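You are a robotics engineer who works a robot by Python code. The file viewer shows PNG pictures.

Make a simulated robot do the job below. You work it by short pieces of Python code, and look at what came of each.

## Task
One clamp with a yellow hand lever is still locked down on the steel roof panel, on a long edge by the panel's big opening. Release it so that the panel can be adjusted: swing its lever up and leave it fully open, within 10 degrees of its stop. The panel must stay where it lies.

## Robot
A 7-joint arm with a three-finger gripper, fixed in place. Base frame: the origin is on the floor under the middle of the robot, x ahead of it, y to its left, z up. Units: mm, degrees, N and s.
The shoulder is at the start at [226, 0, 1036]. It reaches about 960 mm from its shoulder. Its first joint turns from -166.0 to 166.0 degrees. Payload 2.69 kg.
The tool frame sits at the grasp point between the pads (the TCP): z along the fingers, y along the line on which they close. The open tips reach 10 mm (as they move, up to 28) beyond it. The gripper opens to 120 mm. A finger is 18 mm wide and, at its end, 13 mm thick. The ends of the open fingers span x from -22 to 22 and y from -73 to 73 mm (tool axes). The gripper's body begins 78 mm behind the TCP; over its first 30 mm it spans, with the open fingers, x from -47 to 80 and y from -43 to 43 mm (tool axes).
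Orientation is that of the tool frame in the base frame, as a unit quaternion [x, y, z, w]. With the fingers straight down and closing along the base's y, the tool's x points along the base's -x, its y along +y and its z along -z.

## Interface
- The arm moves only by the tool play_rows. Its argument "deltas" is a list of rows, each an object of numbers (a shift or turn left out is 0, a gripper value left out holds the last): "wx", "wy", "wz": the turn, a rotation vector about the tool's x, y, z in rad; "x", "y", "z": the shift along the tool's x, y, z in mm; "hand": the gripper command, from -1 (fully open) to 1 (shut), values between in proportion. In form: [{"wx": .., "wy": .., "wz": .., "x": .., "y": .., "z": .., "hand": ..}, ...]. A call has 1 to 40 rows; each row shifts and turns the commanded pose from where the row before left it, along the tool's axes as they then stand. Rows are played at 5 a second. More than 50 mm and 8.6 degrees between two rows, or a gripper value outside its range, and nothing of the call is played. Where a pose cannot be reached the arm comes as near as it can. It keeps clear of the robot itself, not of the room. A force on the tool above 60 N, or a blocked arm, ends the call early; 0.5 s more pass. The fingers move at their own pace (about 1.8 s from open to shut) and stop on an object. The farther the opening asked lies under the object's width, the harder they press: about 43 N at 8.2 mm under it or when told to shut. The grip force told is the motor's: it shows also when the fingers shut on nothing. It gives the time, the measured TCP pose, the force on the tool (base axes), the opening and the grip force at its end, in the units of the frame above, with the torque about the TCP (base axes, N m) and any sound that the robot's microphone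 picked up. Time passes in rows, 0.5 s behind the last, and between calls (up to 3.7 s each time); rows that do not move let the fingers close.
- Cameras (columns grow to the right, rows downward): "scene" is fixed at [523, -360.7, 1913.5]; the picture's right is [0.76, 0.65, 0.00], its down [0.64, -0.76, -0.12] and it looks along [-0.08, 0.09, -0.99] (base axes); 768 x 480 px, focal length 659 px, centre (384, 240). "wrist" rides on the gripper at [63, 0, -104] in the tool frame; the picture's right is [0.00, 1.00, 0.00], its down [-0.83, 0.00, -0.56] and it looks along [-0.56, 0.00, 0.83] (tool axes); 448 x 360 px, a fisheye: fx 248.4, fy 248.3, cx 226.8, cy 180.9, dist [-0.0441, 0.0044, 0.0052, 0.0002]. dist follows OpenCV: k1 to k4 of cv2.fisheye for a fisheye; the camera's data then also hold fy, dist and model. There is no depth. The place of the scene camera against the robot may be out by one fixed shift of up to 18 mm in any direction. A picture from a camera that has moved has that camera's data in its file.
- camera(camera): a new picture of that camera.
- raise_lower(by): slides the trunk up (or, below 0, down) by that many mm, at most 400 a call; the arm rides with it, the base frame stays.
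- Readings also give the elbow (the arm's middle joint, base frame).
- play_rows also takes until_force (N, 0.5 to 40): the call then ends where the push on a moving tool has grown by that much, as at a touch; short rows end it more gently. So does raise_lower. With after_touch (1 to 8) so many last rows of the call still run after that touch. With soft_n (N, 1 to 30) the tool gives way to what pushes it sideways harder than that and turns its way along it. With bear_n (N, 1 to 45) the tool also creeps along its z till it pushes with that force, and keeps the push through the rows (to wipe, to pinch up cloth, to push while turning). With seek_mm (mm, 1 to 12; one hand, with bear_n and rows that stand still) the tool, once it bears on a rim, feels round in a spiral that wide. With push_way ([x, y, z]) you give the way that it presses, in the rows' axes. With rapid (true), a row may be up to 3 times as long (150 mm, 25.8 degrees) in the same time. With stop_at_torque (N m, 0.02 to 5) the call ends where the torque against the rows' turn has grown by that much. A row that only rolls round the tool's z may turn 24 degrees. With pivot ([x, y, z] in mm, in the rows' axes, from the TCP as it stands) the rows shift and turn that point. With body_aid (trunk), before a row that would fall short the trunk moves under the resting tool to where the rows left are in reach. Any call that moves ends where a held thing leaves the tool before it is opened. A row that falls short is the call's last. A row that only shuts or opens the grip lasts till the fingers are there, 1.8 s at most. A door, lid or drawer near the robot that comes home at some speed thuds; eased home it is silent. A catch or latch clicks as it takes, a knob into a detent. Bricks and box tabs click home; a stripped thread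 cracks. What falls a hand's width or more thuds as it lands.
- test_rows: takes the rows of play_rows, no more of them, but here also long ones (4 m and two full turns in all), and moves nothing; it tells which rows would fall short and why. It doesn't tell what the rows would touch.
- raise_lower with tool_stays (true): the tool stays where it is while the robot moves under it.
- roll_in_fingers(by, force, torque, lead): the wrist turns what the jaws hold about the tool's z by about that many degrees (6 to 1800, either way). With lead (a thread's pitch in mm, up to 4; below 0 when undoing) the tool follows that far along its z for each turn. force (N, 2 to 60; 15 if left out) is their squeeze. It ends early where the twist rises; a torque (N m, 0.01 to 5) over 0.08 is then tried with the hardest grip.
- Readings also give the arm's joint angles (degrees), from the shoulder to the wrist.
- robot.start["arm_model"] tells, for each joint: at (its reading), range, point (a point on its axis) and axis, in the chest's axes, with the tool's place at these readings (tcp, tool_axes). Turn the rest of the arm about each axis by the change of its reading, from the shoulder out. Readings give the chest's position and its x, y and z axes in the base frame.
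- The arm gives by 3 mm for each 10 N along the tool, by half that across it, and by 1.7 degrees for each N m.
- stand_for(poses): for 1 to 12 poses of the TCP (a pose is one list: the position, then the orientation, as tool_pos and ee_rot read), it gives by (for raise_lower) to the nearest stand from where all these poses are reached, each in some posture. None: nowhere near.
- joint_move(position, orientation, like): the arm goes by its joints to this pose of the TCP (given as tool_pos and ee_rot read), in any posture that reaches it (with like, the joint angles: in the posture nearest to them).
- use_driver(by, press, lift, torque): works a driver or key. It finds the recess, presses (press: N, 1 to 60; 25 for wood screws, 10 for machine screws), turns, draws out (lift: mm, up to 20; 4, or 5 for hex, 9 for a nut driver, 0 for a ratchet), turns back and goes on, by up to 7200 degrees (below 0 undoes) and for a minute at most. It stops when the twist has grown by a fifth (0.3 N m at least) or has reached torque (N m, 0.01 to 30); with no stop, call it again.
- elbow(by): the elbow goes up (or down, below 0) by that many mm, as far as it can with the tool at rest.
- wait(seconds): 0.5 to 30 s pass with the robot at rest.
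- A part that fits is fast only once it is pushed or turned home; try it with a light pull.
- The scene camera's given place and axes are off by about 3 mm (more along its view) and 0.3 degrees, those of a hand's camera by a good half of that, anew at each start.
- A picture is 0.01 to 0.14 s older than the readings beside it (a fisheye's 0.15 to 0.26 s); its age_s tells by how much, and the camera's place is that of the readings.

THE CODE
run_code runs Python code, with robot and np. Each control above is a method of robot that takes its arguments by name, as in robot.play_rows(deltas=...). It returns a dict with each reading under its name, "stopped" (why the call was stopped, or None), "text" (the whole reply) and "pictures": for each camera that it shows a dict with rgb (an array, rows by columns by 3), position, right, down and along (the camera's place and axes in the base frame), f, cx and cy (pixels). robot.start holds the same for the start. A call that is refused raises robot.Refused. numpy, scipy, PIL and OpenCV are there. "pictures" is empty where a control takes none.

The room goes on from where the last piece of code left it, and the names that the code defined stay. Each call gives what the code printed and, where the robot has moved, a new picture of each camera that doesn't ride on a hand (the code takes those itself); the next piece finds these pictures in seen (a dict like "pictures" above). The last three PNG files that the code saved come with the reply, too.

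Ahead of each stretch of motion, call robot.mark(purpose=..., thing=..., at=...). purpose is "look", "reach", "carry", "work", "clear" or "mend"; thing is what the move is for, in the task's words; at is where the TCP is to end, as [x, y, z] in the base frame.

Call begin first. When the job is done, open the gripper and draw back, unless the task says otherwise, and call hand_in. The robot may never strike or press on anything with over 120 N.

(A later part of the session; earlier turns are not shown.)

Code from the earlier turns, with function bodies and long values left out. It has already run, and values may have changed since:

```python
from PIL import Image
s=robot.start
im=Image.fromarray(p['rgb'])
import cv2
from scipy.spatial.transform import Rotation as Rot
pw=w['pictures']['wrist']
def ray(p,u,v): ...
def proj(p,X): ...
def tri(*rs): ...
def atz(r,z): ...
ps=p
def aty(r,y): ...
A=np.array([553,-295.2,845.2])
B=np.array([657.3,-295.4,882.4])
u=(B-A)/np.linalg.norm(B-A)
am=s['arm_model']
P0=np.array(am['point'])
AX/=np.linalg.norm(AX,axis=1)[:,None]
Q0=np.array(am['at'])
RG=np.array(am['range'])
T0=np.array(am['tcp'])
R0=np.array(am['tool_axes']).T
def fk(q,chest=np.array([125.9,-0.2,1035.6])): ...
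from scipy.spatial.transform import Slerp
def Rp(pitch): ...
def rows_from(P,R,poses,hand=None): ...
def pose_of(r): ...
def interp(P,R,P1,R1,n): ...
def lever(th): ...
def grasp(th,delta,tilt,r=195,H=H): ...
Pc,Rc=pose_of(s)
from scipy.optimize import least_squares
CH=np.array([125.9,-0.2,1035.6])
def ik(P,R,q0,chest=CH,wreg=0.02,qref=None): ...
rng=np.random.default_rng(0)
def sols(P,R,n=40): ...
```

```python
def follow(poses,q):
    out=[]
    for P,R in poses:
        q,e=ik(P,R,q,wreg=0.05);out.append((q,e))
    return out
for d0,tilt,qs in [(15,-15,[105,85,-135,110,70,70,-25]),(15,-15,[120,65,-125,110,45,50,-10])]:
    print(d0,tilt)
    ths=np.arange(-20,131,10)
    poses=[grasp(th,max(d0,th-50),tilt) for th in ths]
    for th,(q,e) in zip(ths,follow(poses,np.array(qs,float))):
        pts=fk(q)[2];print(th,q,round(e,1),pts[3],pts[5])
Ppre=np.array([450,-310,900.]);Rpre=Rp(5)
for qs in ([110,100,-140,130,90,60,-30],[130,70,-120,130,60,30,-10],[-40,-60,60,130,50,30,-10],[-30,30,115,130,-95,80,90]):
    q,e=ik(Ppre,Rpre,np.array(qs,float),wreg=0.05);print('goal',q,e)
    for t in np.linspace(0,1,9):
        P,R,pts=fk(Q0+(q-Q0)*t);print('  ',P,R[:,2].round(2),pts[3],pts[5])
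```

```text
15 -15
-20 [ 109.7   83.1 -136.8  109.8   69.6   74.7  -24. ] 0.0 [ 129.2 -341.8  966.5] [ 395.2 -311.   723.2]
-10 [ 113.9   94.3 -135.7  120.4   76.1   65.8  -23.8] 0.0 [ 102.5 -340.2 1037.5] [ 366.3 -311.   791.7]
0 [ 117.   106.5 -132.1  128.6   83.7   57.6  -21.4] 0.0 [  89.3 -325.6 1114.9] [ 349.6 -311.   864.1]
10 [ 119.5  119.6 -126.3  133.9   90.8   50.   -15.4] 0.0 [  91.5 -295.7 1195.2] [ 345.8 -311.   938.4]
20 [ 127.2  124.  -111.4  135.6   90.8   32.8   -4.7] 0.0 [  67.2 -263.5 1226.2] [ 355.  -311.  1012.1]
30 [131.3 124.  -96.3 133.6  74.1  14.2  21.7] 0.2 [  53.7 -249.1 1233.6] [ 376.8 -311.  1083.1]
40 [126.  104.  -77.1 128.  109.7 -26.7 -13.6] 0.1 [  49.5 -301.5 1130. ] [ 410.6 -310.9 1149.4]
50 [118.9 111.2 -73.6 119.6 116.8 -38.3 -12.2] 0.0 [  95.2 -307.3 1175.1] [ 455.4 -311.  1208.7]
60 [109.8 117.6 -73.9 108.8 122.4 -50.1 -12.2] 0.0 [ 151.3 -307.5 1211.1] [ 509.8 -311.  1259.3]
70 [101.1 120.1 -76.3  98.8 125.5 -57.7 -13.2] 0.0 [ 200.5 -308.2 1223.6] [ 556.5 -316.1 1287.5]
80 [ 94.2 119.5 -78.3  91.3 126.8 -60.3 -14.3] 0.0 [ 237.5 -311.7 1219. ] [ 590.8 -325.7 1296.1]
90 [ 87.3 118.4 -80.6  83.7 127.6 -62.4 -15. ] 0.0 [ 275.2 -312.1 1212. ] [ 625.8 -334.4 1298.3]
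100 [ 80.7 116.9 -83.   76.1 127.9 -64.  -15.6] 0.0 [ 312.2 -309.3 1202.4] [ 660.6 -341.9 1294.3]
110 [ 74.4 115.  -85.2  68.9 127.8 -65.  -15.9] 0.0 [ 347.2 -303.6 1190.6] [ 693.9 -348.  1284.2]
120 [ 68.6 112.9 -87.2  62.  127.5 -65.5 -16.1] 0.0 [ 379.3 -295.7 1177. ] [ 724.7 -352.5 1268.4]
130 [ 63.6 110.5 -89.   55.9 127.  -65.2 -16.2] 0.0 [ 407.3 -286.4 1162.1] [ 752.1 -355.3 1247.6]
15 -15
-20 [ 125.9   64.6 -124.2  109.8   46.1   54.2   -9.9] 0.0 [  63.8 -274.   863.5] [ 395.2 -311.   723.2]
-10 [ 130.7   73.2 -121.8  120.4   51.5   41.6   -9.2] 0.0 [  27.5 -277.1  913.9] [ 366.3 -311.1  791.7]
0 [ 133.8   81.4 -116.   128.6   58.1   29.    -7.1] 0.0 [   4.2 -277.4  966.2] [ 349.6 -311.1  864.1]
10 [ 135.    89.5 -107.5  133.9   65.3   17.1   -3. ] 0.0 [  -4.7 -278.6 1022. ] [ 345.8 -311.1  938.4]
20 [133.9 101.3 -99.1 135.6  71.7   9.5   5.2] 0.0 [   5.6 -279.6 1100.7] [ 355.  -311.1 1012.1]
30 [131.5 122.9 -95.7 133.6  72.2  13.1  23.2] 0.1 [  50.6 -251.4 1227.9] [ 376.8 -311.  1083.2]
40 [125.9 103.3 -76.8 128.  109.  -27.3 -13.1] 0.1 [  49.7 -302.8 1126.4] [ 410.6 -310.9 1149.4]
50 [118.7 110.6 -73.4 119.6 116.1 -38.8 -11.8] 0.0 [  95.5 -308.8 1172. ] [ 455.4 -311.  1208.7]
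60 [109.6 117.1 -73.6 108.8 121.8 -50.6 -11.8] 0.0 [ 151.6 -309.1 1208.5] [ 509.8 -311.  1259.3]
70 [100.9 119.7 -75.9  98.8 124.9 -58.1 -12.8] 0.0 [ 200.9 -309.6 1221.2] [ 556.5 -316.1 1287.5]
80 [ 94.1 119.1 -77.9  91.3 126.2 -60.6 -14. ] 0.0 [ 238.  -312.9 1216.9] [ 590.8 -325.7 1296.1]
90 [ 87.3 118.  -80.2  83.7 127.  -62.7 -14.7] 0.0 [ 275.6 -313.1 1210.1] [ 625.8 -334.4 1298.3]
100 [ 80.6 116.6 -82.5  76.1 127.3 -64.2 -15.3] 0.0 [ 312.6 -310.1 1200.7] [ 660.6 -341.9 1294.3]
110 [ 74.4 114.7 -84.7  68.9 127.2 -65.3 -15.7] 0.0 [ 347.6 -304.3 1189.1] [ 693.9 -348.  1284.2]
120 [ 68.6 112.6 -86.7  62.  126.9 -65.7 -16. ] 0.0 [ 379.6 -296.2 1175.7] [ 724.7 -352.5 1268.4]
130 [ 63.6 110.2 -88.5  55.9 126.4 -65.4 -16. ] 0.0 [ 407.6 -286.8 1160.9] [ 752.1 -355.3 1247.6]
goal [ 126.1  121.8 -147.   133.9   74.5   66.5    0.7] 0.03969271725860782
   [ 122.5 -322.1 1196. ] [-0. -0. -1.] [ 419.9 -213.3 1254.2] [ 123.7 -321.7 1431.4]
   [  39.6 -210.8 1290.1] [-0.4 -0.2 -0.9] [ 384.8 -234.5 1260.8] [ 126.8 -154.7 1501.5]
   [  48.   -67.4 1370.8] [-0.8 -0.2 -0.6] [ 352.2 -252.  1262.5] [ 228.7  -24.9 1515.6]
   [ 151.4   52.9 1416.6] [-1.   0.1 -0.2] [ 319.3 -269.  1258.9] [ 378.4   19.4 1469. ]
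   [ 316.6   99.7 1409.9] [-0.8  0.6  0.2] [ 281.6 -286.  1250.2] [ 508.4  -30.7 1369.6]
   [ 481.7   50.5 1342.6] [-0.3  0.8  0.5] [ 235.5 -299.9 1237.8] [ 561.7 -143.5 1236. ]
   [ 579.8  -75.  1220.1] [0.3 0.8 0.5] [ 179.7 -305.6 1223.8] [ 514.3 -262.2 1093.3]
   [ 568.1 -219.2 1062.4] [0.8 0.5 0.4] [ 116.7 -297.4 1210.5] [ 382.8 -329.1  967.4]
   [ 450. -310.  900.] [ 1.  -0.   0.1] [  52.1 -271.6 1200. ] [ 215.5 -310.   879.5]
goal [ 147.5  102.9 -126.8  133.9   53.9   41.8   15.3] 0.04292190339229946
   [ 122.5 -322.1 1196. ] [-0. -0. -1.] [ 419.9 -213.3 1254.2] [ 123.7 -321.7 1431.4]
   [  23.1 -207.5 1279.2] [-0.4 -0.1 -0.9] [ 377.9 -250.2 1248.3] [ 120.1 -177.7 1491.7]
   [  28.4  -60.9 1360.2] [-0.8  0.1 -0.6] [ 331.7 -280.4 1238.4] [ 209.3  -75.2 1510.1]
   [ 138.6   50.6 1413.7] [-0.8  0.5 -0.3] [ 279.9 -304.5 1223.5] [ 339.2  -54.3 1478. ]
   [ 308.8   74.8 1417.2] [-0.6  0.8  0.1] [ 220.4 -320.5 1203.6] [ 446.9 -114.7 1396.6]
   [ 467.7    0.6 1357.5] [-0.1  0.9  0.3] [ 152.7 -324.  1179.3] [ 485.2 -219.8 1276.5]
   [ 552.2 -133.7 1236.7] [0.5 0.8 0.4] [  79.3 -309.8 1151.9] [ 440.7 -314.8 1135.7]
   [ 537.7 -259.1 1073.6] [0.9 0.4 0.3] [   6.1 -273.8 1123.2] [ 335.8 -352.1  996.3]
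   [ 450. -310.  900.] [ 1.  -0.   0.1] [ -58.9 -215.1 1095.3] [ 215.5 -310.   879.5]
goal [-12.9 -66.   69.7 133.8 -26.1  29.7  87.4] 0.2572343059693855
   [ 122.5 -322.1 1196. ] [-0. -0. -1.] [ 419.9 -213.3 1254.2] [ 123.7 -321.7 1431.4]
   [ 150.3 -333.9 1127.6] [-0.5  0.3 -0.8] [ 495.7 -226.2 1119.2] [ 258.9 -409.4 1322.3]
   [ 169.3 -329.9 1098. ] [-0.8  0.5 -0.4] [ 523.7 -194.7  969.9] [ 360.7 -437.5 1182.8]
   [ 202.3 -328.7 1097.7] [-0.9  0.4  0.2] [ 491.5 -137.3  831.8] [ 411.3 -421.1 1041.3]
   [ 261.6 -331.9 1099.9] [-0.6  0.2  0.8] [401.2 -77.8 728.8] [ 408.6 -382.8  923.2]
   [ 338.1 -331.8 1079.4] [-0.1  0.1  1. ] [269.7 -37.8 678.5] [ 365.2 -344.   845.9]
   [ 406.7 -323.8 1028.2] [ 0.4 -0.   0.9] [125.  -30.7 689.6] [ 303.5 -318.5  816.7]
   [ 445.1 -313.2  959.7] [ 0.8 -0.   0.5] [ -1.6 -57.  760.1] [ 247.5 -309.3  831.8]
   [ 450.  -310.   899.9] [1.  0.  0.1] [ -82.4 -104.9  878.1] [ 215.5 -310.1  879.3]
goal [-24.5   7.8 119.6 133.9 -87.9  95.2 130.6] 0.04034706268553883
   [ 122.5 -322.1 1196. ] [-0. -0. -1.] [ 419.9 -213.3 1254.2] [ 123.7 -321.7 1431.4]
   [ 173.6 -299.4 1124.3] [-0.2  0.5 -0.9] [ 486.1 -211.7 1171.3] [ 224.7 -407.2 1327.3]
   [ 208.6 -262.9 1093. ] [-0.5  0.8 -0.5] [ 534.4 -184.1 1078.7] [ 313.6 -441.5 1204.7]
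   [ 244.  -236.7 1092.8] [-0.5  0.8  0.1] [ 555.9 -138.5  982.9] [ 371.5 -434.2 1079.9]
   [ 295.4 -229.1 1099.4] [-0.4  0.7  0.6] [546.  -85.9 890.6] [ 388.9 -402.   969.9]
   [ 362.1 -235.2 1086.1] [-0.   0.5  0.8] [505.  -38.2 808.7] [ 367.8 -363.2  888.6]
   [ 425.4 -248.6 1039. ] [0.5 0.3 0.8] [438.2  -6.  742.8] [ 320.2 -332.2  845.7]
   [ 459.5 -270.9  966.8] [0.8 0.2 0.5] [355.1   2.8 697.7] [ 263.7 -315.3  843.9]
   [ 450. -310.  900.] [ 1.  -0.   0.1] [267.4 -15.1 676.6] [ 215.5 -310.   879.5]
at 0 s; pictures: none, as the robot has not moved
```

```python
for d0,tilt,pmin in [(-50,-15,-55),(-60,-15,-62),(-60,-20,-60),(-70,-10,-62)]:
    print('---',d0,tilt,pmin)
    ths=np.arange(-20,131,10)
    G=grasp(-20,d0,tilt,r=200)
    mid=np.array([300,-330,1010.])
    app=interp(Pc,Rc,mid,Rp(-80),4)+interp(mid,Rp(-80),G[0]-G[1][:,2]*90,G[1],4)+[G]
    poses=app+[grasp(th,max(d0,th+pmin),tilt,r=200) for th in ths]
    res=follow(poses,Q0.copy())
    for i,(q,e) in enumerate(res):
        pts=fk(q)[2]
        if i%2==0:print(i-len(app),q,round(e,1),pts[3],pts[5])
    print(robot.test_rows(deltas=rows_from(Pc,Rc,poses))['text'])
```

```text
--- -50 -15 -55
-9 [ 36.1 117.9  50.8 107.9  48.8 114.9  17.4] 0.0 [ 458.6 -203.5 1223.6] [ 157.7 -323.2 1385. ]
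-7 [ 24.6 106.8  55.6 121.3  59.5 115.   24.6] 0.0 [ 521.9 -167.7 1158.7] [ 225.3 -327.7 1290. ]
-5 [ 12.1 103.7  64.8 134.2  77.7 115.   32.5] 0.0 [ 557.8 -103.8 1135.4] [ 261.9 -302.1 1199. ]
-3 [  1.7 106.8  84.1 147.  110.  114.   33.5] 8.1 [ 568.3  -45.4 1142.9] [ 284.5 -261.7 1083.5]
-1 [ -6.8 108.  111.5 141.9 146.1 100.   35.4] 0.0 [ 573.8    8.4 1134.4] [ 382.3 -248.7  966.5]
1 [-14.1 108.9  97.2 142.  131.   93.6  43.1] 0.0 [ 566.1   49.2 1148.2] [ 395.8 -248.7 1033.5]
3 [-21.1 108.   77.2 133.8 105.4  91.   57.9] 0.0 [ 555.4   90.2 1154.2] [ 439.  -252.2 1145. ]
5 [-20.1 112.4  71.1 124.1  97.1  96.1  62.7] 0.0 [ 545.8   81.1 1183.4] [ 462.1 -269.6 1212.9]
7 [-17.7 116.3  70.4 110.9  93.8 100.1  71.2] 0.0 [ 538.4   64.9 1205.7] [ 507.9 -290.  1268.6]
9 [-13.4 118.9  74.2  95.5  94.5 102.4  82.4] 0.0 [ 535.8   38.5 1218.1] [ 570.6 -311.1 1304.5]
11 [ -6.8 119.4  80.8  79.1  98.  102.5  95.3] 0.0 [ 538.8    2.2 1217.1] [ 641.6 -330.3 1315.9]
13 [  0.8 117.2  87.9  62.4 102.9 100.  108.6] 0.0 [ 545.   -40.2 1201.2] [ 711.6 -345.2 1301.6]
15 [  8.3 112.7  93.7  46.6 107.4  94.8 121.1] 0.0 [ 550.3  -82.9 1172.6] [ 771.5 -354.2 1264.1]
would fall short: row 7, 8, 9 (row 7: joint 4 at its end (1 is at the shoulder); short by 17.0 mm and 4.0 degrees; another posture of the arm reaches the last pose; with body_aid the robot looks for a place from which the rows are in reach)
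--- -60 -15 -62
-9 [ 36.1 117.9  50.8 107.9  48.8 114.9  17.4] 0.0 [ 458.6 -203.5 1223.6] [ 157.7 -323.2 1385. ]
-7 [ 24.6 106.8  55.6 121.3  59.5 115.   24.6] 0.0 [ 521.9 -167.7 1158.7] [ 225.3 -327.7 1290. ]
-5 [ 11.  102.1  63.2 133.5  76.9 115.   34.2] 0.0 [ 562.2  -97.6 1126.7] [ 273.7 -301.1 1205.8]
-3 [ -5.4 102.2  76.5 147.  106.6 111.   42. ] 0.1 [ 577.7   -1.6 1119.7] [ 312.1 -247.  1111.5]
-1 [-15.7  99.7 100.8 141.5 141.   95.3  49.3] 0.0 [ 578.    62.7 1089.7] [ 406.1 -242.6  999.4]
1 [-19.7  99.3  88.3 139.6 124.4  92.5  56.2] 0.0 [ 572.1   86.3 1094.5] [ 424.9 -242.6 1061.8]
3 [-21.2 100.1  72.7 130.7 102.2  94.7  64.6] 0.0 [ 566.9   95.7 1108.9] [ 463.5 -247.3 1159.4]
5 [-19.  105.4  66.9 120.9  94.9 100.1  67.4] 0.0 [ 561.    81.2 1144.7] [ 486.2 -263.  1227.2]
7 [-16.2 110.3  66.2 107.2  92.2 104.4  74.8] 0.0 [ 554.5   61.5 1173.7] [ 531.7 -282.7 1283. ]
9 [-11.6 114.   69.7  91.   93.5 107.   85.7] 0.0 [ 549.9   32.4 1193.1] [ 594.2 -303.8 1319.2]
11 [ -4.7 115.7  76.2  73.1  97.5 107.1  99.1] 0.0 [ 548.4   -7.9 1199.1] [ 665.3 -323.9 1330.9]
13 [  4.1 114.6  83.7  53.7 102.9 104.5 113.9] 0.0 [ 548.1  -58.7 1189.2] [ 735.5 -340.6 1316.8]
15 [ 15.1 110.9  90.3  31.2 108.4  98.4 129.8] 0.1 [ 541.6 -121.8 1163.7] [ 795.8 -351.8 1279.3]
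would fall short: row 8 (row 8: joint 4 at its end (1 is at the shoulder); short by 58.0 mm and 10.0 degrees; another posture of the arm reaches the last pose; with body_aid the robot looks for a place from which the rows are in reach)
--- -60 -20 -60
-9 [ 36.1 117.9  50.8 107.9  48.8 114.9  17.4] 0.0 [ 458.6 -203.5 1223.6] [ 157.7 -323.2 1385. ]
-7 [ 24.6 106.8  55.6 121.3  59.5 115.   24.6] 0.0 [ 521.9 -167.7 1158.7] [ 225.3 -327.7 1290. ]
-5 [ 10.5 101.3  62.5 134.6  77.7 115.   33.8] 0.0 [ 564.1  -94.7 1122.2] [ 274.1 -294.5 1205. ]
-3 [ -6.4  99.7  75.5 147.  109.  110.9  43.2] 14.0 [ 580.9    5.2 1104.8] [ 318.8 -244.  1113.2]
-1 [-19.7  94.8 100.2 143.5 147.3  93.8  51.2] 0.0 [ 575.8   88.1 1059.7] [ 407.9 -225.6  994.4]
1 [-22.7  94.5  87.4 141.9 129.4  91.5  57. ] 0.0 [ 570.4  105.9 1065.4] [ 425.9 -225.6 1056.5]
3 [-22.4  96.7  71.7 133.9 107.3  94.8  61.4] 0.0 [ 568.1  104.5 1088.6] [ 455.5 -233.6 1150.9]
5 [-19.2 102.8  65.7 123.5  98.9 101.   62.6] 0.0 [ 564.8   84.  1129.7] [ 477.6 -255.1 1220.7]
7 [-15.7 108.5  65.1 108.9  95.5 106.   69.2] 0.0 [ 558.7   60.1 1164. ] [ 523.9 -281.3 1278.5]
9 [-10.6 113.   69.2  91.6  96.4 109.1  80.2] 0.0 [ 552.9   27.2 1187.7] [ 588.3 -309.3 1315.7]
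11 [ -3.1 115.3  76.6  72.6 100.5 109.6  94.6] 0.0 [ 549.4  -17.2 1196.5] [ 661.4 -335.6 1326.9]
13 [  6.7 114.4  85.1  51.8 106.4 106.8 111. ] 0.0 [ 546.1  -73.  1187.2] [ 733.  -357.  1311.1]
15 [ 19.4 110.3  92.6  26.  112.6  99.6 129.5] 0.1 [ 533.1 -145.8 1159.1] [ 793.1 -370.9 1271.5]
would fall short: row 7, 8, 9 (row 7: joint 4 at its end (1 is at the shoulder); short by 27.0 mm and 5.0 degrees; another posture of the arm reaches the last pose; with body_aid the robot looks for a place from which the rows are in reach)
--- -70 -10 -62
-9 [ 36.1 117.9  50.8 107.9  48.8 114.9  17.4] 0.0 [ 458.6 -203.5 1223.6] [ 157.7 -323.2 1385. ]
-7 [ 24.6 106.8  55.6 121.3  59.5 115.   24.6] 0.0 [ 521.9 -167.7 1158.7] [ 225.3 -327.7 1290. ]
-5 [ 10.5 101.3  62.6 131.6  75.4 115.   36.3] 0.0 [ 564.2  -94.5 1122.2] [ 286.  -307.4 1212.4]
-3 [ -6.6  98.9  71.8 141.   99.7 111.3  50.2] 0.0 [ 581.4    7.  1102.2] [ 344.1 -263.4 1141. ]
-1 [-17.3  95.   92.7 136.9 128.2  95.6  60.7] 0.0 [ 578.9   72.8 1065.5] [ 433.9 -256.9 1031.8]
1 [-19.1  94.4  82.4 133.3 113.1  95.5  66.7] 0.0 [ 576.1   84.4 1067.8] [ 457.9 -256.9 1088.8]
3 [-17.8  98.7  72.2 128.4 101.7 100.6  67.5] 0.0 [ 573.4   76.1 1100.6] [ 464.1 -263.1 1162.8]
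5 [-16.3 103.7  66.4 119.3  95.7 105.   71.6] 0.0 [ 567.5   66.1 1134.4] [ 487.4 -273.7 1229.2]
7 [-14.4 108.1  64.9 106.5  94.  107.9  79.8] 0.0 [ 560.7   52.7 1161.9] [ 532.4 -286.8 1283.6]
9 [-11.1 111.6  67.5  91.5  95.9 108.8  90.8] 0.0 [ 555.7   31.2 1180.7] [ 593.6 -301.  1319. ]
11 [ -5.8 113.3  72.7  75.   99.8 107.3 103.4] 0.0 [ 554.    -0.7 1187.9] [ 663.2 -314.5 1330.9]
13 [  1.3 112.7  78.9  57.6 104.5 103.5 116.4] 0.0 [ 554.4  -42.  1181. ] [ 732.4 -325.7 1317.9]
15 [  9.5 109.8  84.3  39.2 108.9  97.3 129.1] 0.0 [ 552.9  -90.8 1161. ] [ 792.6 -333.2 1282. ]
every row is in reach
at 0 s; pictures: scene
```

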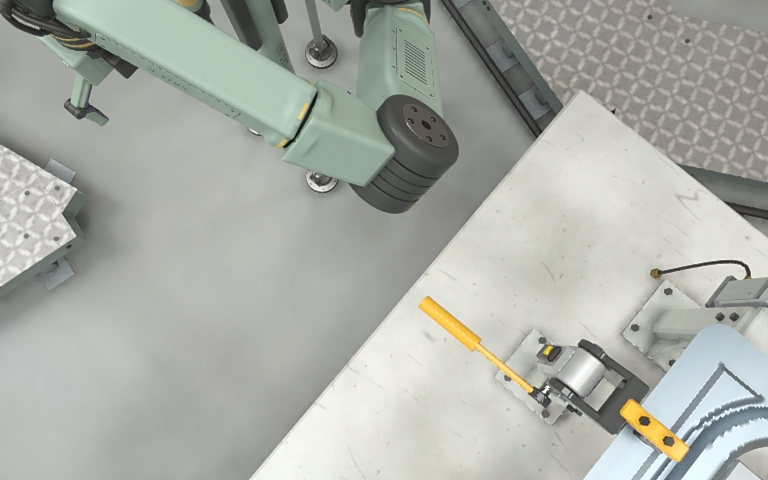

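```python
def bez(pts,t):
    pts=[np.array(p_,float) for p_ in pts]
    while len(pts)>1: pts=[a+(b-a)*t for a,b in zip(pts[:-1],pts[1:])]
    return pts[0]
def ease(n):
    v=np.ones(n); 
    if n>=5: v[0]=v[-1]=.45;v[1]=v[-2]=.85
    return np.cumsum(v)/v.sum()
G=grasp(-19.6,-70,-12,r=200)
P1=np.array([470,-300,1000.]);R1=Slerp([0,1],Rot.from_matrix([Rc,G[1]]))(0.8).as_matrix()
sl=Slerp([0,1],Rot.from_matrix([Rc,R1]))
poses=[(bez([Pc,[290,-330,1060],P1],t),sl(t**1.6).as_matrix()) for t in ease(12)]
rows=rows_from(Pc,Rc,poses)
print([round(np.linalg.norm([r['x'],r['y'],r['z']])) for r in rows])
t=robot.test_rows(deltas=rows)['text'];print(t)
if 'every row' in t:
    robot.mark(purpose='reach',thing='yellow hand lever of the clamp',at=[float(v) for v in G[0]])
    r=robot.play_rows(deltas=rows);print(r['text'])
    Pc,Rc=poses[-1]
    print(Pc,Rot.from_matrix(Rc).as_quat().round(3).tolist())
    w1=robot.camera(camera='wrist')['pictures']['wrist']
    Image.fromarray(w1['rgb']).resize((1344,1080),Image.BICUBIC).save('w.png')
```

```text
[18, 34, 40, 39, 38, 38, 37, 37, 37, 37, 31, 16]
every row is in reach
time_s: 2.9
tool_pos: [471.2, -301.1, 1000.7]
ee_rot: [0.001, 0.959, -0.085, 0.27]
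contact_force: [0.5, -0.3, 0.3]
torque: [0.0, 0.0, 0.02]
width: 119.8
grip_force: 0.0
joint angles: [-11.2, 110.4, 65.8, 136.6, 89.6, 102.5, 53.8]
elbow: [557.7, 30.9, 1177.7]
joints allow a turn about the tool's z of: [110.0, -220.0]
trunk travel left (down, up): [-613.0, 0.0]
chest position: [125.9, -0.2, 1035.9]
chest axes: [[1.0, 0.0, 0.0], [0.0, 1.0, 0.0001], [0.0, -0.0001, 1.0]]
[ 470. -300. 1000.] [-0.0, 0.959, -0.084, 0.271]
at 3 s; pictures: scene, w.png
```

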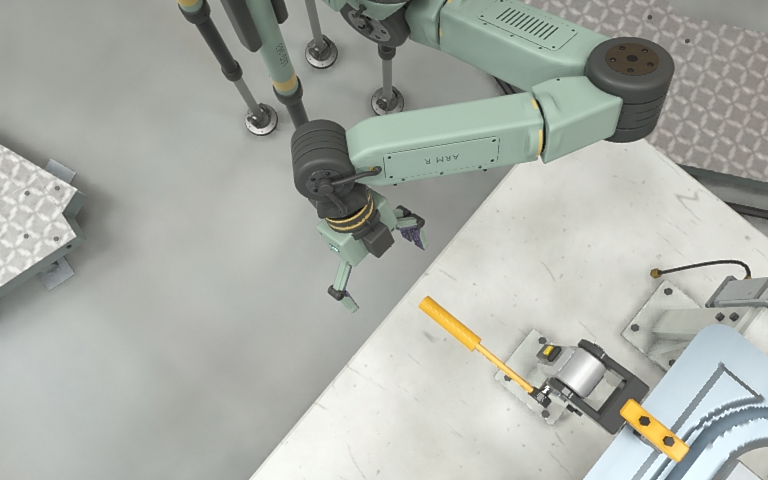

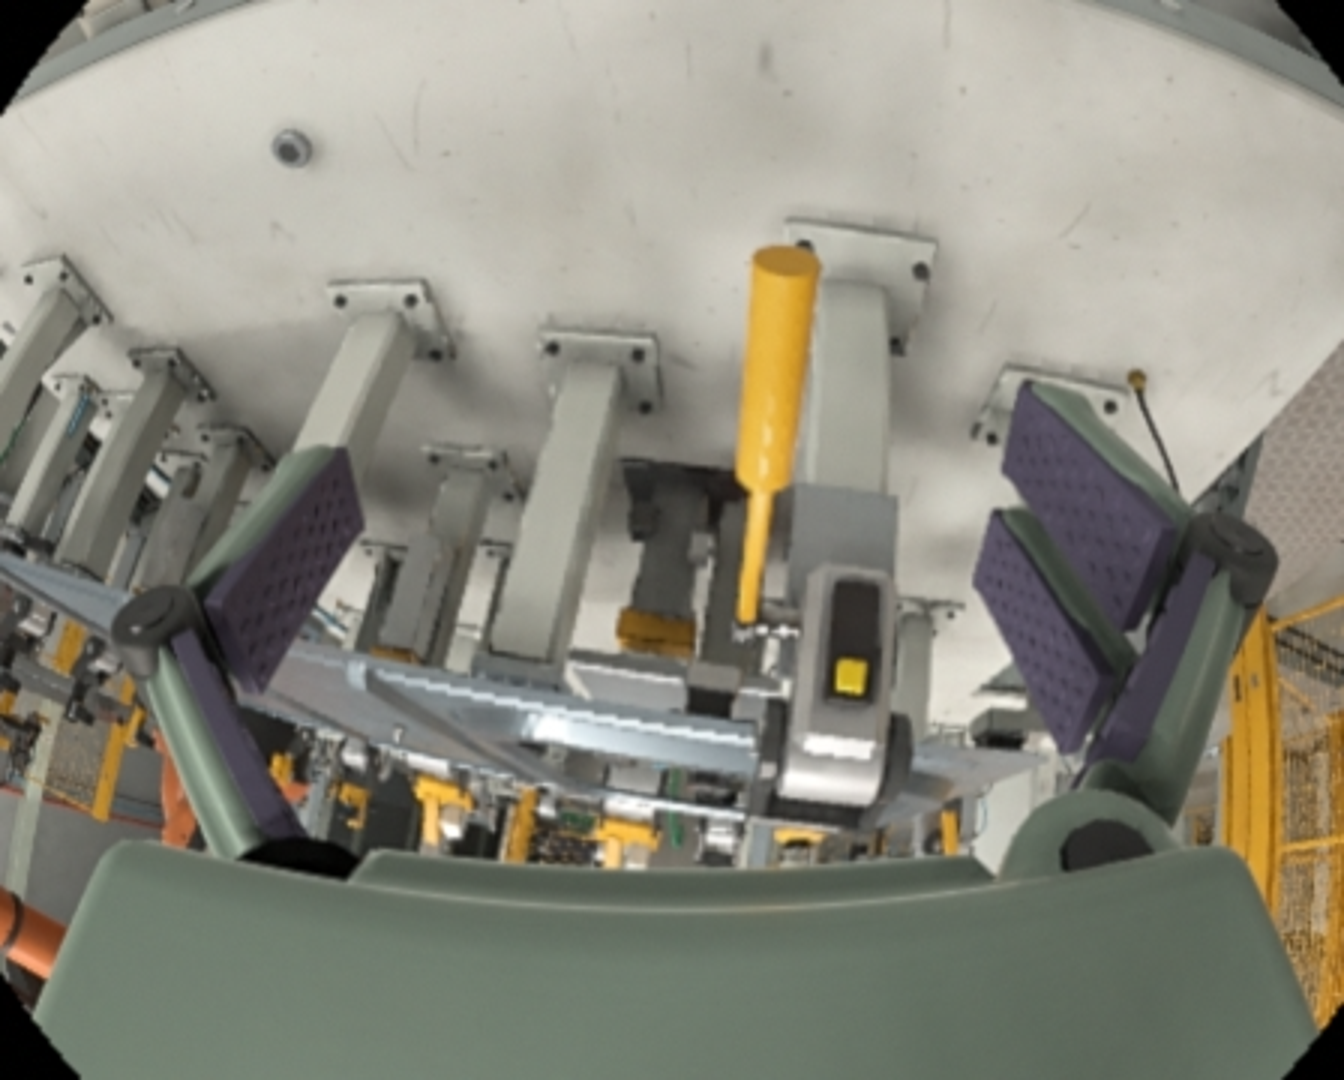

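```python
print({k:v for k,v in w1.items() if k!='rgb'})
Image.fromarray(w1['rgb']).crop((220,150,330,290)).resize((990,1260),Image.BICUBIC).save('w.png')
Image.fromarray(w1['rgb']).crop((230,60,330,180)).resize((1000,1200),Image.BICUBIC).save('w2.png')
# mean of several scene pictures for less grain
sc=np.mean([robot.camera(camera='scene')['pictures']['scene']['rgb'].astype(float) for i in range(4)],0).astype(np.uint8)
Image.fromarray(sc).crop((410,285,570,425)).resize((1280,1120),Image.BICUBIC).save('a.png')
```

```text
{'position': array([ 363.1, -286.5, 1054.4]), 'right': array([ 0. ,  1. , -0.2]), 'down': array([0.4, 0.1, 0.9]), 'along': array([ 0.9, -0.1, -0.4]), 'f': 248.4, 'cx': 226.8, 'cy': 180.9, 'fy': 248.3, 'dist': array([-0.,  0.,  0.,  0.]), 'model': 'fisheye', 'age_s': 0.191}
at 3 s; pictures: w.png, w2.png, a.png
```

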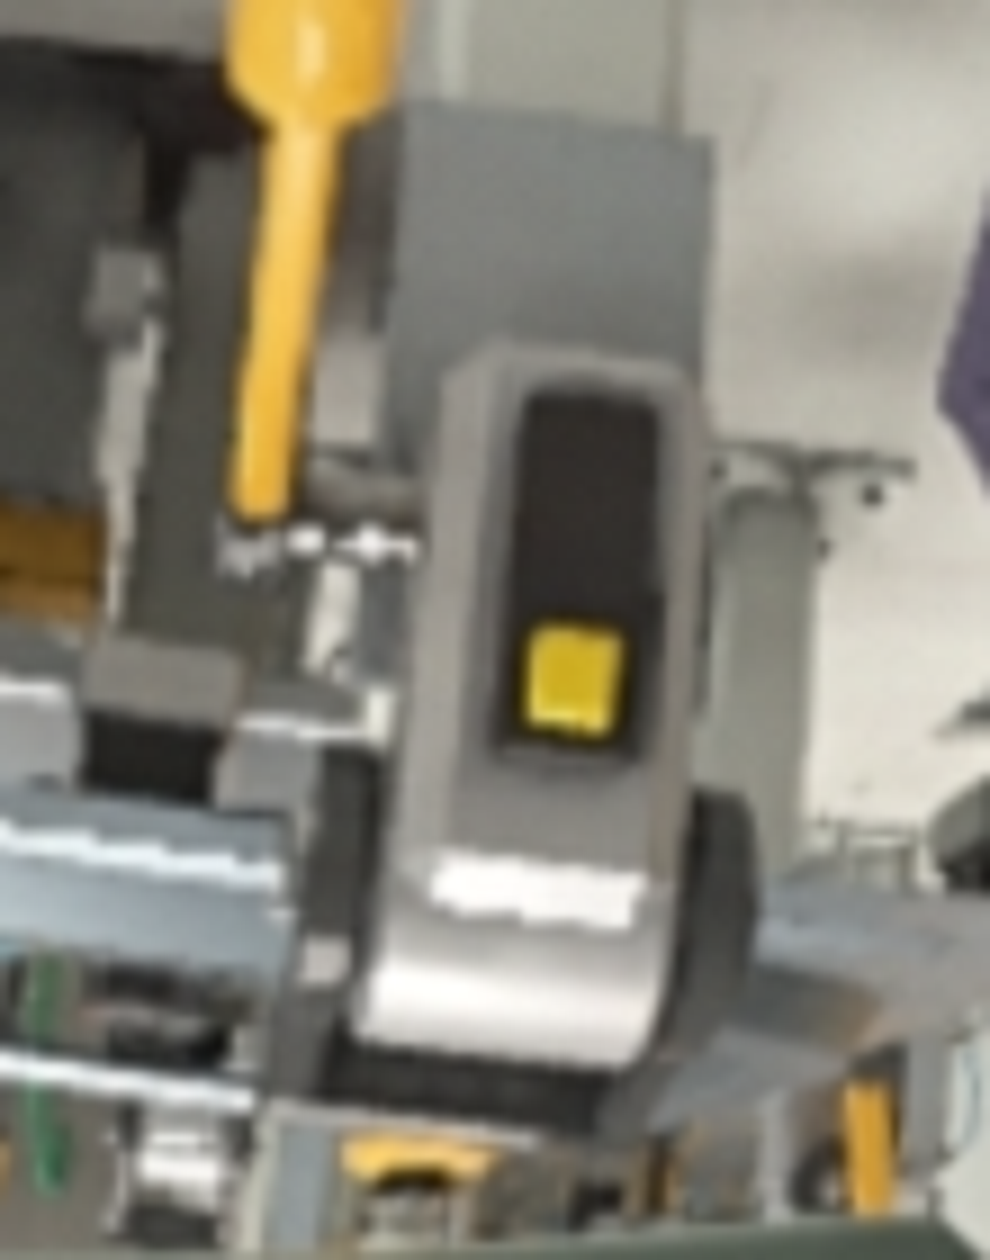

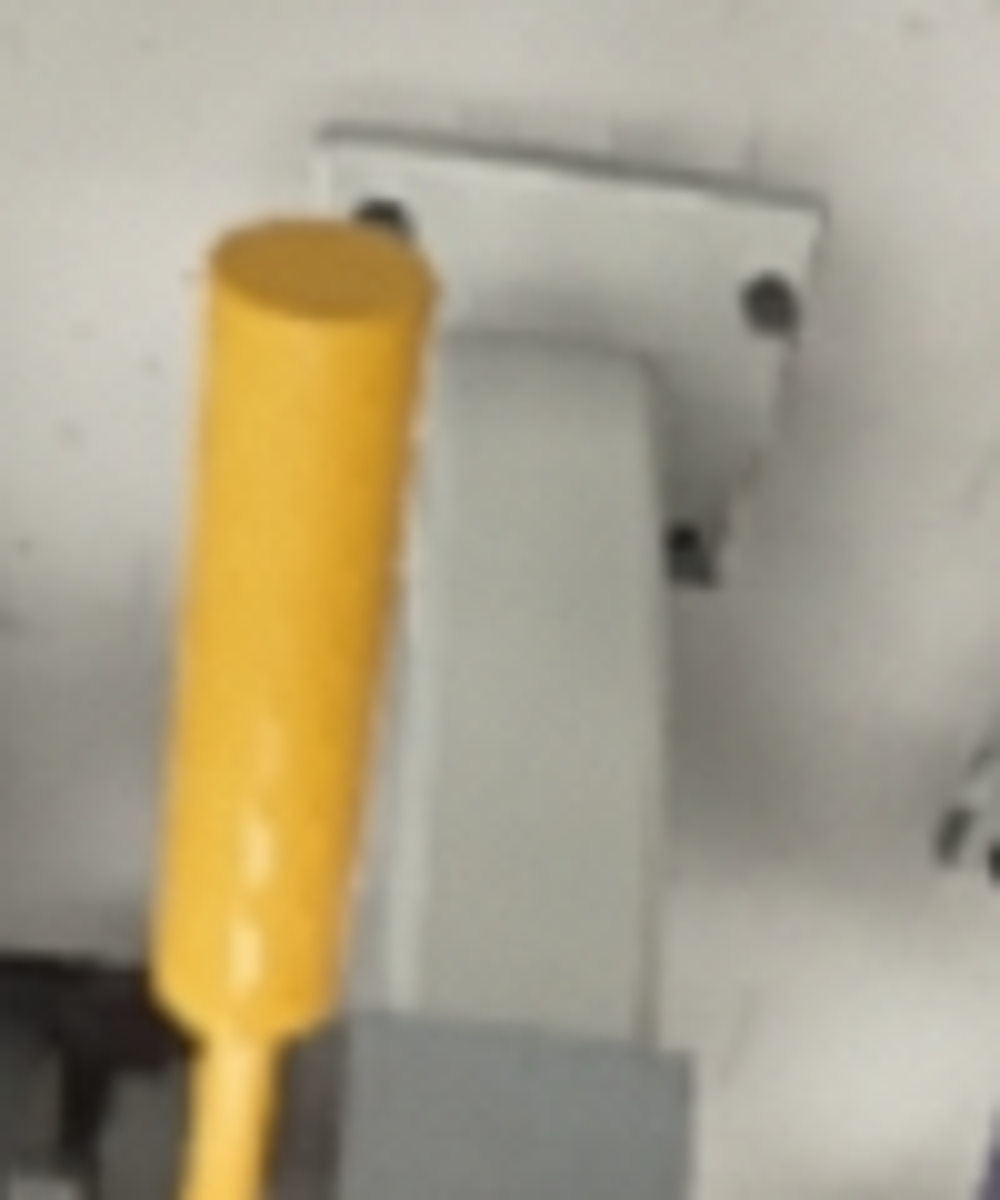

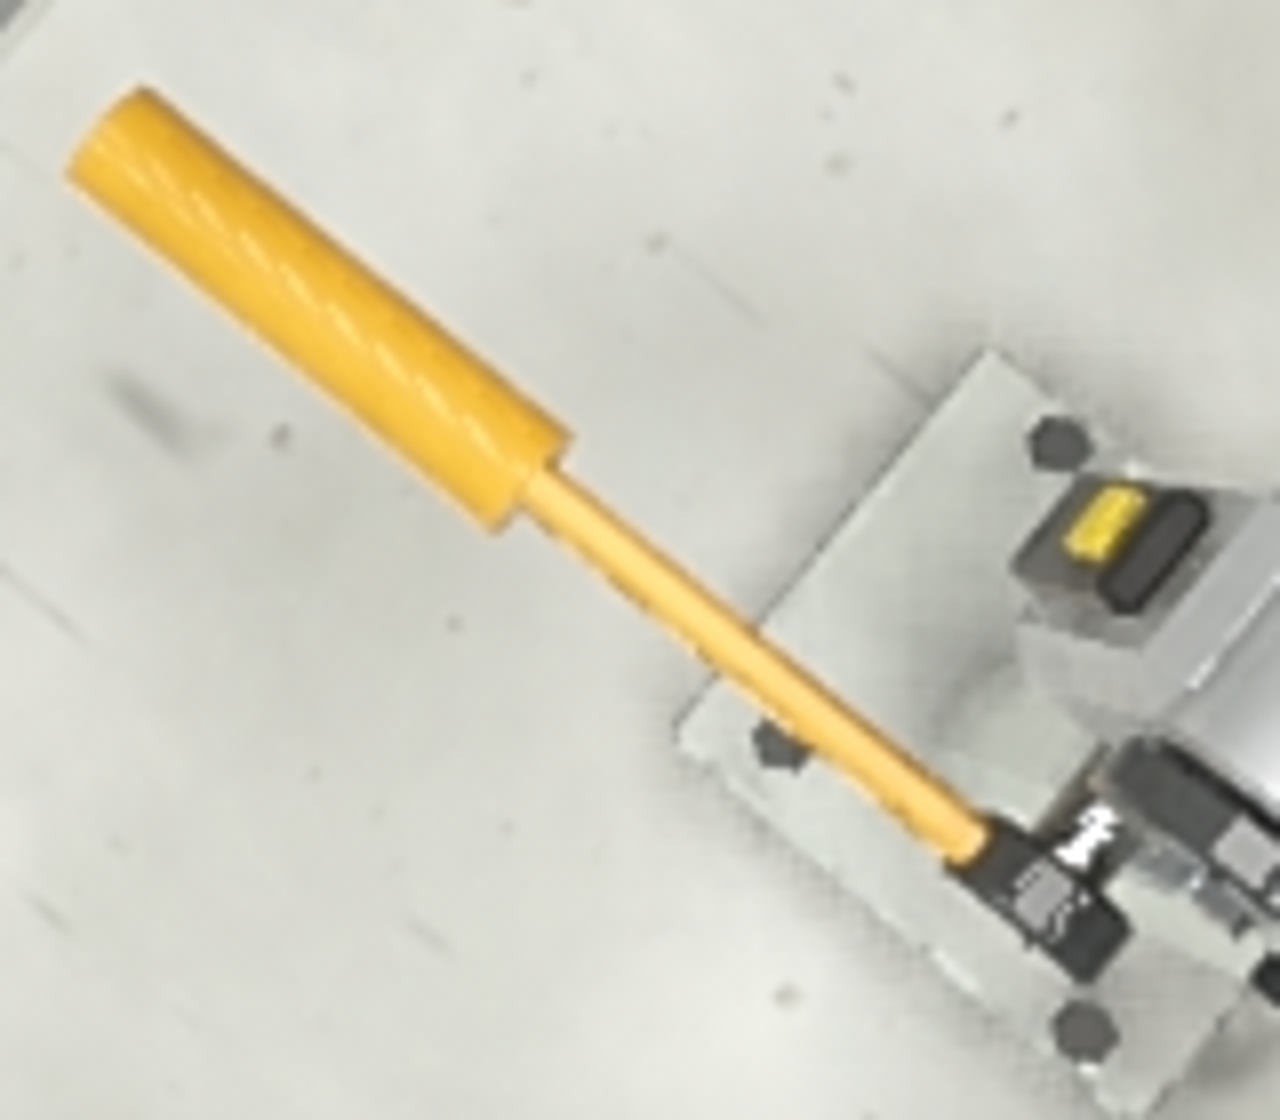

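```python
np.set_printoptions(suppress=True,precision=2,linewidth=160)
obs={'end':[(423.4,301.6),(238.3,241.8),(262.2,87.0)],
 'inner':[(476.75,345.5),(237.0,273.5),(254.4,159)],
 'rodend':[(531,390.4),None,(248.9,206.1)],
 'boltA':[(542.5,340.4),(260.9,232.2),(307,90.3)],
 'boltB':[(507.6,377.9),(236.4,231.3),(268.2,82.3)],
 'brass':[(655.5,273.3),(313.6,242.4),(379,126.7)],
 'yel':[(548.2,350.3),None,(283.8,225.3)],
 'fork':[(567,391.6),None,(256,256.6)]}
def bundle(obs,cams,off=0.5):
    names=list(obs)
    X0=[tri(*[ray(c,*(np.array(o)-off)) for c,o in zip(cams,obs[n]) if o is not None])[0] for n in names]
    nc=len(cams)
    def cam_adj(i,x):
        c=dict(cams[i]);v=x[6*i:6*i+6] if i==0 else x[6:12]
        if i==0:
            Rr=Rot.from_rotvec(np.radians(v[3:])).as_matrix();c['position']=c['position']+v[:3]
        else:
            B=np.column_stack([c['right'],c['down'],c['along']])
            Rr=Rot.from_rotvec(B@np.radians(v[3:])).as_matrix();c['position']=c['position']+B@v[:3]
        for k in('right','down','along'):c[k]=Rr@c[k]
        return c
    def f(x):
        cs=[cam_adj(i,x) for i in range(nc)];res=[]
        for j,n in enumerate(names):
            X=x[12+3*j:15+3*j]
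            for c,o in zip(cs,obs[n]):
                if o is not None:res+=list((proj(c,X)-(np.array(o)-off))/0.5)
        res+=list(x[:3]/10)+list(x[3:6]/0.3)+list(x[6:9]/1.7)+list(x[9:12]/0.17)
        return res
    r=least_squares(f,np.r_[np.zeros(12),np.ravel(X0)])
    print('cost',r.cost,'adj',r.x[:12])
    return {n:r.x[12+3*j:15+3*j] for j,n in enumerate(names)},[cam_adj(i,r.x) for i in range(nc)]
for off in (0,0.5):
    X,cs=bundle(obs,[ps,pw,w1],off)
    for n in X:print(n,X[n])
    u=X['rodend']-X['end'];L=np.linalg.norm(u);u/=L;print(u,L,np.degrees(np.arcsin(u[2])))
    print('hub',tri((X['end'],u),ray(cs[0],539.5-off,397.3-off)))
    print('diam',22.7/248.4*np.linalg.norm(X['end']-w1['position']))
```

```text
cost 3.6450179812422245 adj [-2.37  7.44  4.1   0.15  0.01  0.25 -0.01 -0.49 -0.34 -0.07  0.15 -0.14]
end [ 550.55 -288.41  851.34]
inner [ 656.31 -288.33  882.3 ]
rodend [ 755.48 -288.01  915.79]
boltA [ 789.62 -175.87  580.63]
boltB [ 783.45 -277.83  579.64]
brass [881.97  82.8  569.59]
yel [ 730.8  -229.7   948.32]
fork [ 775.13 -263.    996.03]
[0.95 0.   0.3 ] 214.8251295415559 17.459519682232163
hub (array([ 770.29, -288.16,  920.44]), [0.2, 0.2])
diam 25.255283833494676
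cost 4.647920682932452 adj [-1.55  7.89  4.2   0.1  -0.    0.23  0.07 -0.61 -0.74 -0.12  0.21 -0.17]
end [ 550.63 -288.68  850.39]
inner [ 656.5  -288.63  881.52]
rodend [ 755.78 -288.32  915.14]
boltA [ 789.9  -176.26  578.74]
boltB [ 783.69 -278.42  577.85]
brass [882.49  82.85 567.32]
yel [ 731.09 -229.9   947.72]
fork [ 775.49 -263.25  995.53]
[0.95 0.   0.3 ] 215.12958011887235 17.517683901017126
hub (array([ 770.6 , -288.48,  919.81]), [0.2, 0.2])
diam 25.324046013068862
at 3 s; pictures: none, as the robot has not moved
```

```python
H=np.array([770.4,-288.4,920.1]);TH0=-17.5;RG_=202;TILT=-13;D0=-68
G=grasp(TH0,D0,TILT,r=RG_,H=H)
sl=Slerp([0,1],Rot.from_matrix([Rc,G[1]]))
ts=ease(8)
poses=[(bez([Pc,G[0]-G[1][:,2]*75,G[0]],t),sl(min(1,t*1.25)).as_matrix()) for t in ts]
hand=[-1,-1,-0.8,-0.6,-0.4,-0.2,-0.05,0.0]
rows=rows_from(Pc,Rc,poses,hand)
arc=[grasp(th,max(D0,th-62),TILT,r=RG_,H=H) for th in np.arange(-10,126,7.5)]
t=robot.test_rows(deltas=rows_from(Pc,Rc,poses+arc))['text'];print(t)
# lateral offset of the handle in the tool frame on the way
for P,R in poses: print(R.T@(G[0]-P))
if 'every row' in t:
    robot.mark(purpose='reach',thing='yellow hand lever of the clamp',at=[float(v) for v in G[0]])
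    r=robot.play_rows(deltas=rows);print(r['text'])
    Pc,Rc=poses[-1]
    print(Pc,Rot.from_matrix(Rc).as_quat().round(3).tolist())
    w2=robot.camera(camera='wrist')['pictures']['wrist']
    img=np.array(Image.fromarray(w2['rgb']).resize((1344,1080),Image.BICUBIC))
    for Xp in [H,H+lever(TH0)*230.5,H+lever(TH0)*120.5,G[0]]:
        q=(proj(w2,Xp)+.5)*3;cv2.circle(img,(int(q[0]),int(q[1])),4,(255,0,0),-1)
    Image.fromarray(img).save('w.png')
```

```text
every row is in reach
[-16.29  34.19 158.9 ]
[-11.26  25.74 134.56]
[ -6.58  17.3  106.92]
[-3.16 10.49 80.35]
[-0.93  5.35 54.84]
[ 0.15  1.89 30.35]
[ 0.02  0.23 10.32]
[0. 0. 0.]
time_s: 5.0
tool_pos: [579.4, -286.7, 861.6]
ee_rot: [-0.003, 0.936, -0.113, 0.334]
contact_force: [-0.1, -0.7, 0.3]
torque: [-0.02, 0.01, -0.05]
width: 60.0
grip_force: 0.0
joint angles: [-20.3, 100.9, 94.3, 139.7, 126.6, 88.3, 56.3]
elbow: [571.8, 90.0, 1101.0]
joints allow a turn about the tool's z of: [130.0, -250.0]
trunk travel left (down, up): [-613.0, 0.0]
chest position: [127.2, 0.1, 1038.9]
chest axes: [[1.0, 0.0, -0.0001], [0.0, 1.0, 0.0], [0.0001, 0.0, 1.0]]
[ 577.75 -288.4   859.36] [-0.004, 0.935, -0.113, 0.336]
at 5 s; pictures: scene, w.png
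```

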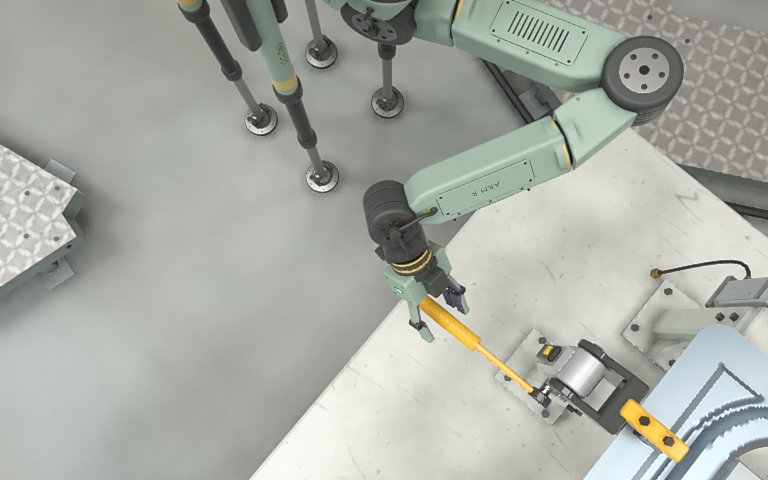

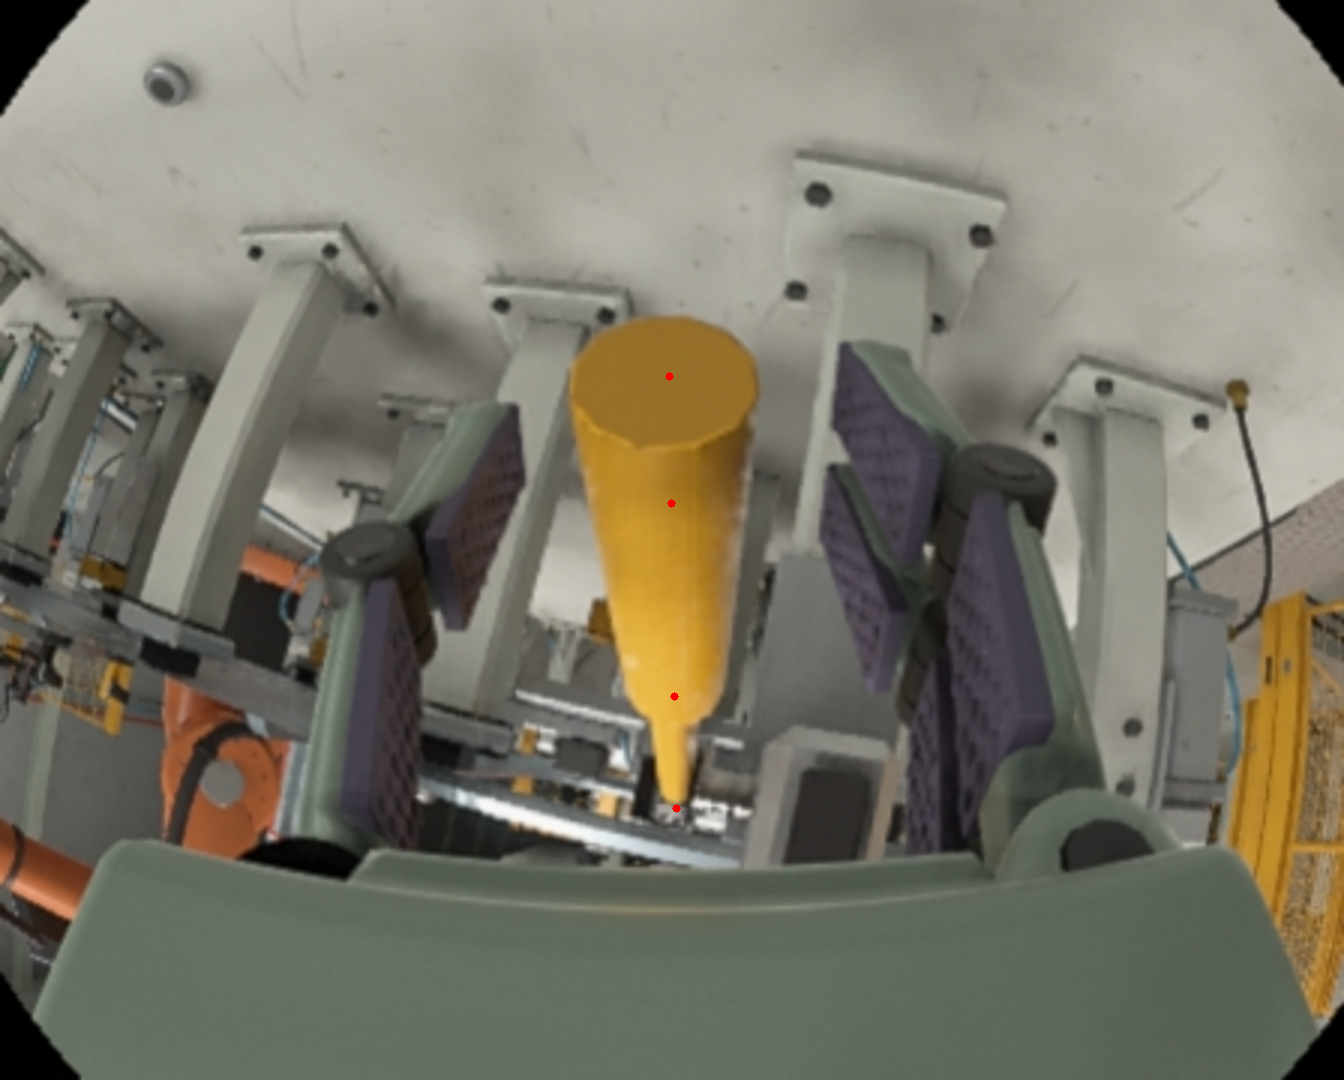

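```python
Pm,Rm=pose_of(r)
def to_tool(rr,P,R): return R.T@(rr[0]-P),R.T@rr[1]
for nm,q,y in [('single tip near',(518,406),-30),('single tip far',(524,478),-30),('single base near',(445,540),-30),('single base far',(467,626),-30),('dbl1 tip near',(838,345),30),('dbl1 tip far',(833,425),30),('dbl1 base near',(922,460),30),('dbl2 tip far',(822,535),30),('dbl2 base far',(873,690),30)]:
    print(nm,aty(to_tool(ray(w2,q[0]/3-.5,q[1]/3-.5),Pm,Rm),y))
obs2={k:v+[None] for k,v in obs.items()}
obs2['end'][3]=(665/3,382/3);obs2['inner'][3]=(674/3,692/3);obs2['boltA'][3]=(981/3,236/3);obs2['boltB'][3]=(818/3,193/3);obs2['brass'][3]=(1238/3,391/3);obs2['rodend'][3]=(675/3,797/3)
X,cs=bundle(obs2,[ps,pw,w1,w2],0.25)
for n in X:print(n,X[n])
u=X['rodend']-X['end'];L=np.linalg.norm(u);u/=L;print(u,L,np.degrees(np.arcsin(u[2])))
print('hub',tri((X['end'],u),ray(cs[0],539.25,397.05)))
print(robot.camera(camera='wrist')['pictures']['wrist']['position'],w2['position'])
```

```text
single tip near [ 12.38 -30.    20.66]
single tip far [ -2.22 -30.    19.41]
single base near [ 14.8  -30.   -28.22]
single base far [ -0.76 -30.   -26.71]
dbl1 tip near [21.97 30.   28.78]
dbl1 tip far [ 6.09 30.   26.43]
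dbl1 base near [ 25.32  30.   -25.77]
dbl2 tip far [-18.62  30.    24.88]
dbl2 base far [-14.54  30.   -25.38]
cost 8.243330254317504 adj [-4.47  8.78  8.7   0.06 -0.08  0.11  0.06 -0.83 -0.5  -0.04  0.17 -0.12]
end [ 549.73 -288.46  851.31]
inner [ 655.96 -288.25  881.89]
rodend [ 756.2  -288.07  914.33]
boltA [ 791.33 -176.19  576.19]
boltB [ 784.69 -278.75  575.54]
brass [885.62  85.15 562.41]
yel [ 731.26 -229.69  947.38]
fork [ 775.83 -263.15  995.13]
[0.96 0.   0.29] 215.8691853461818 16.972486331951064
hub (array([ 771.03, -288.35,  918.84]), [0.3, 0.3])
[ 463.  -270.   899.6] [ 463.  -270.   899.6]
at 5 s; pictures: none, as the robot has not moved
```

```python
H=np.array([770.8,-288.4,919.4]);TH0=-17.2
G=grasp(TH0,D0,TILT,r=RG_,H=H)
rows=rows_from(Pm,Rm,[G],[0.4])+[dict(hand=1.0)]
print(rows)
robot.mark(purpose='reach',thing='yellow hand lever of the clamp',at=[float(v) for v in G[0]])
r=robot.play_rows(deltas=rows);print(r['text']);print(G[0],Rot.from_matrix(G[1]).as_quat().round(3).tolist())
def wshot(name='w.png',pts=()):
    w_=robot.camera(camera='wrist')['pictures']['wrist']
    img=np.array(Image.fromarray(w_['rgb']).resize((1120,900),Image.BICUBIC))
    for Xp in pts:
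        q=(proj(w_,Xp)+.5)*2.5;cv2.circle(img,(int(q[0]),int(q[1])),4,(255,0,0),-1)
    Image.fromarray(img).save(name);return w_
w3=wshot(pts=[H,H+lever(TH0)*231])
```

```text
[{'x': 2.56150858543731, 'y': -1.3533547603213927, 'z': 0.8287148746132569, 'wx': -0.0009725172888799725, 'wy': 0.00092757761371761, 'wz': -0.0034860719342471825, 'hand': 0.4}, {'hand': 1.0}]
time_s: 6.2
tool_pos: [577.7, -287.8, 857.6]
ee_rot: [-0.009, 0.936, -0.111, 0.334]
contact_force: [-0.8, 1.5, 0.3]
torque: [0.04, 0.01, 0.26]
width: 25.1
grip_force: 42.8
joint angles: [-19.4, 100.8, 94.7, 139.4, 126.7, 89.0, 55.1]
elbow: [572.0, 88.4, 1103.6]
joints allow a turn about the tool's z of: [130.0, -250.0]
trunk travel left (down, up): [-613.0, 0.0]
chest position: [127.2, 0.2, 1038.9]
chest axes: [[1.0, 0.0, 0.0], [0.0, 1.0, -0.0001], [0.0, 0.0001, 1.0]]
[ 577.83 -288.4   859.67] [-0.005, 0.936, -0.113, 0.333]
at 6 s; pictures: scene, w.png
```

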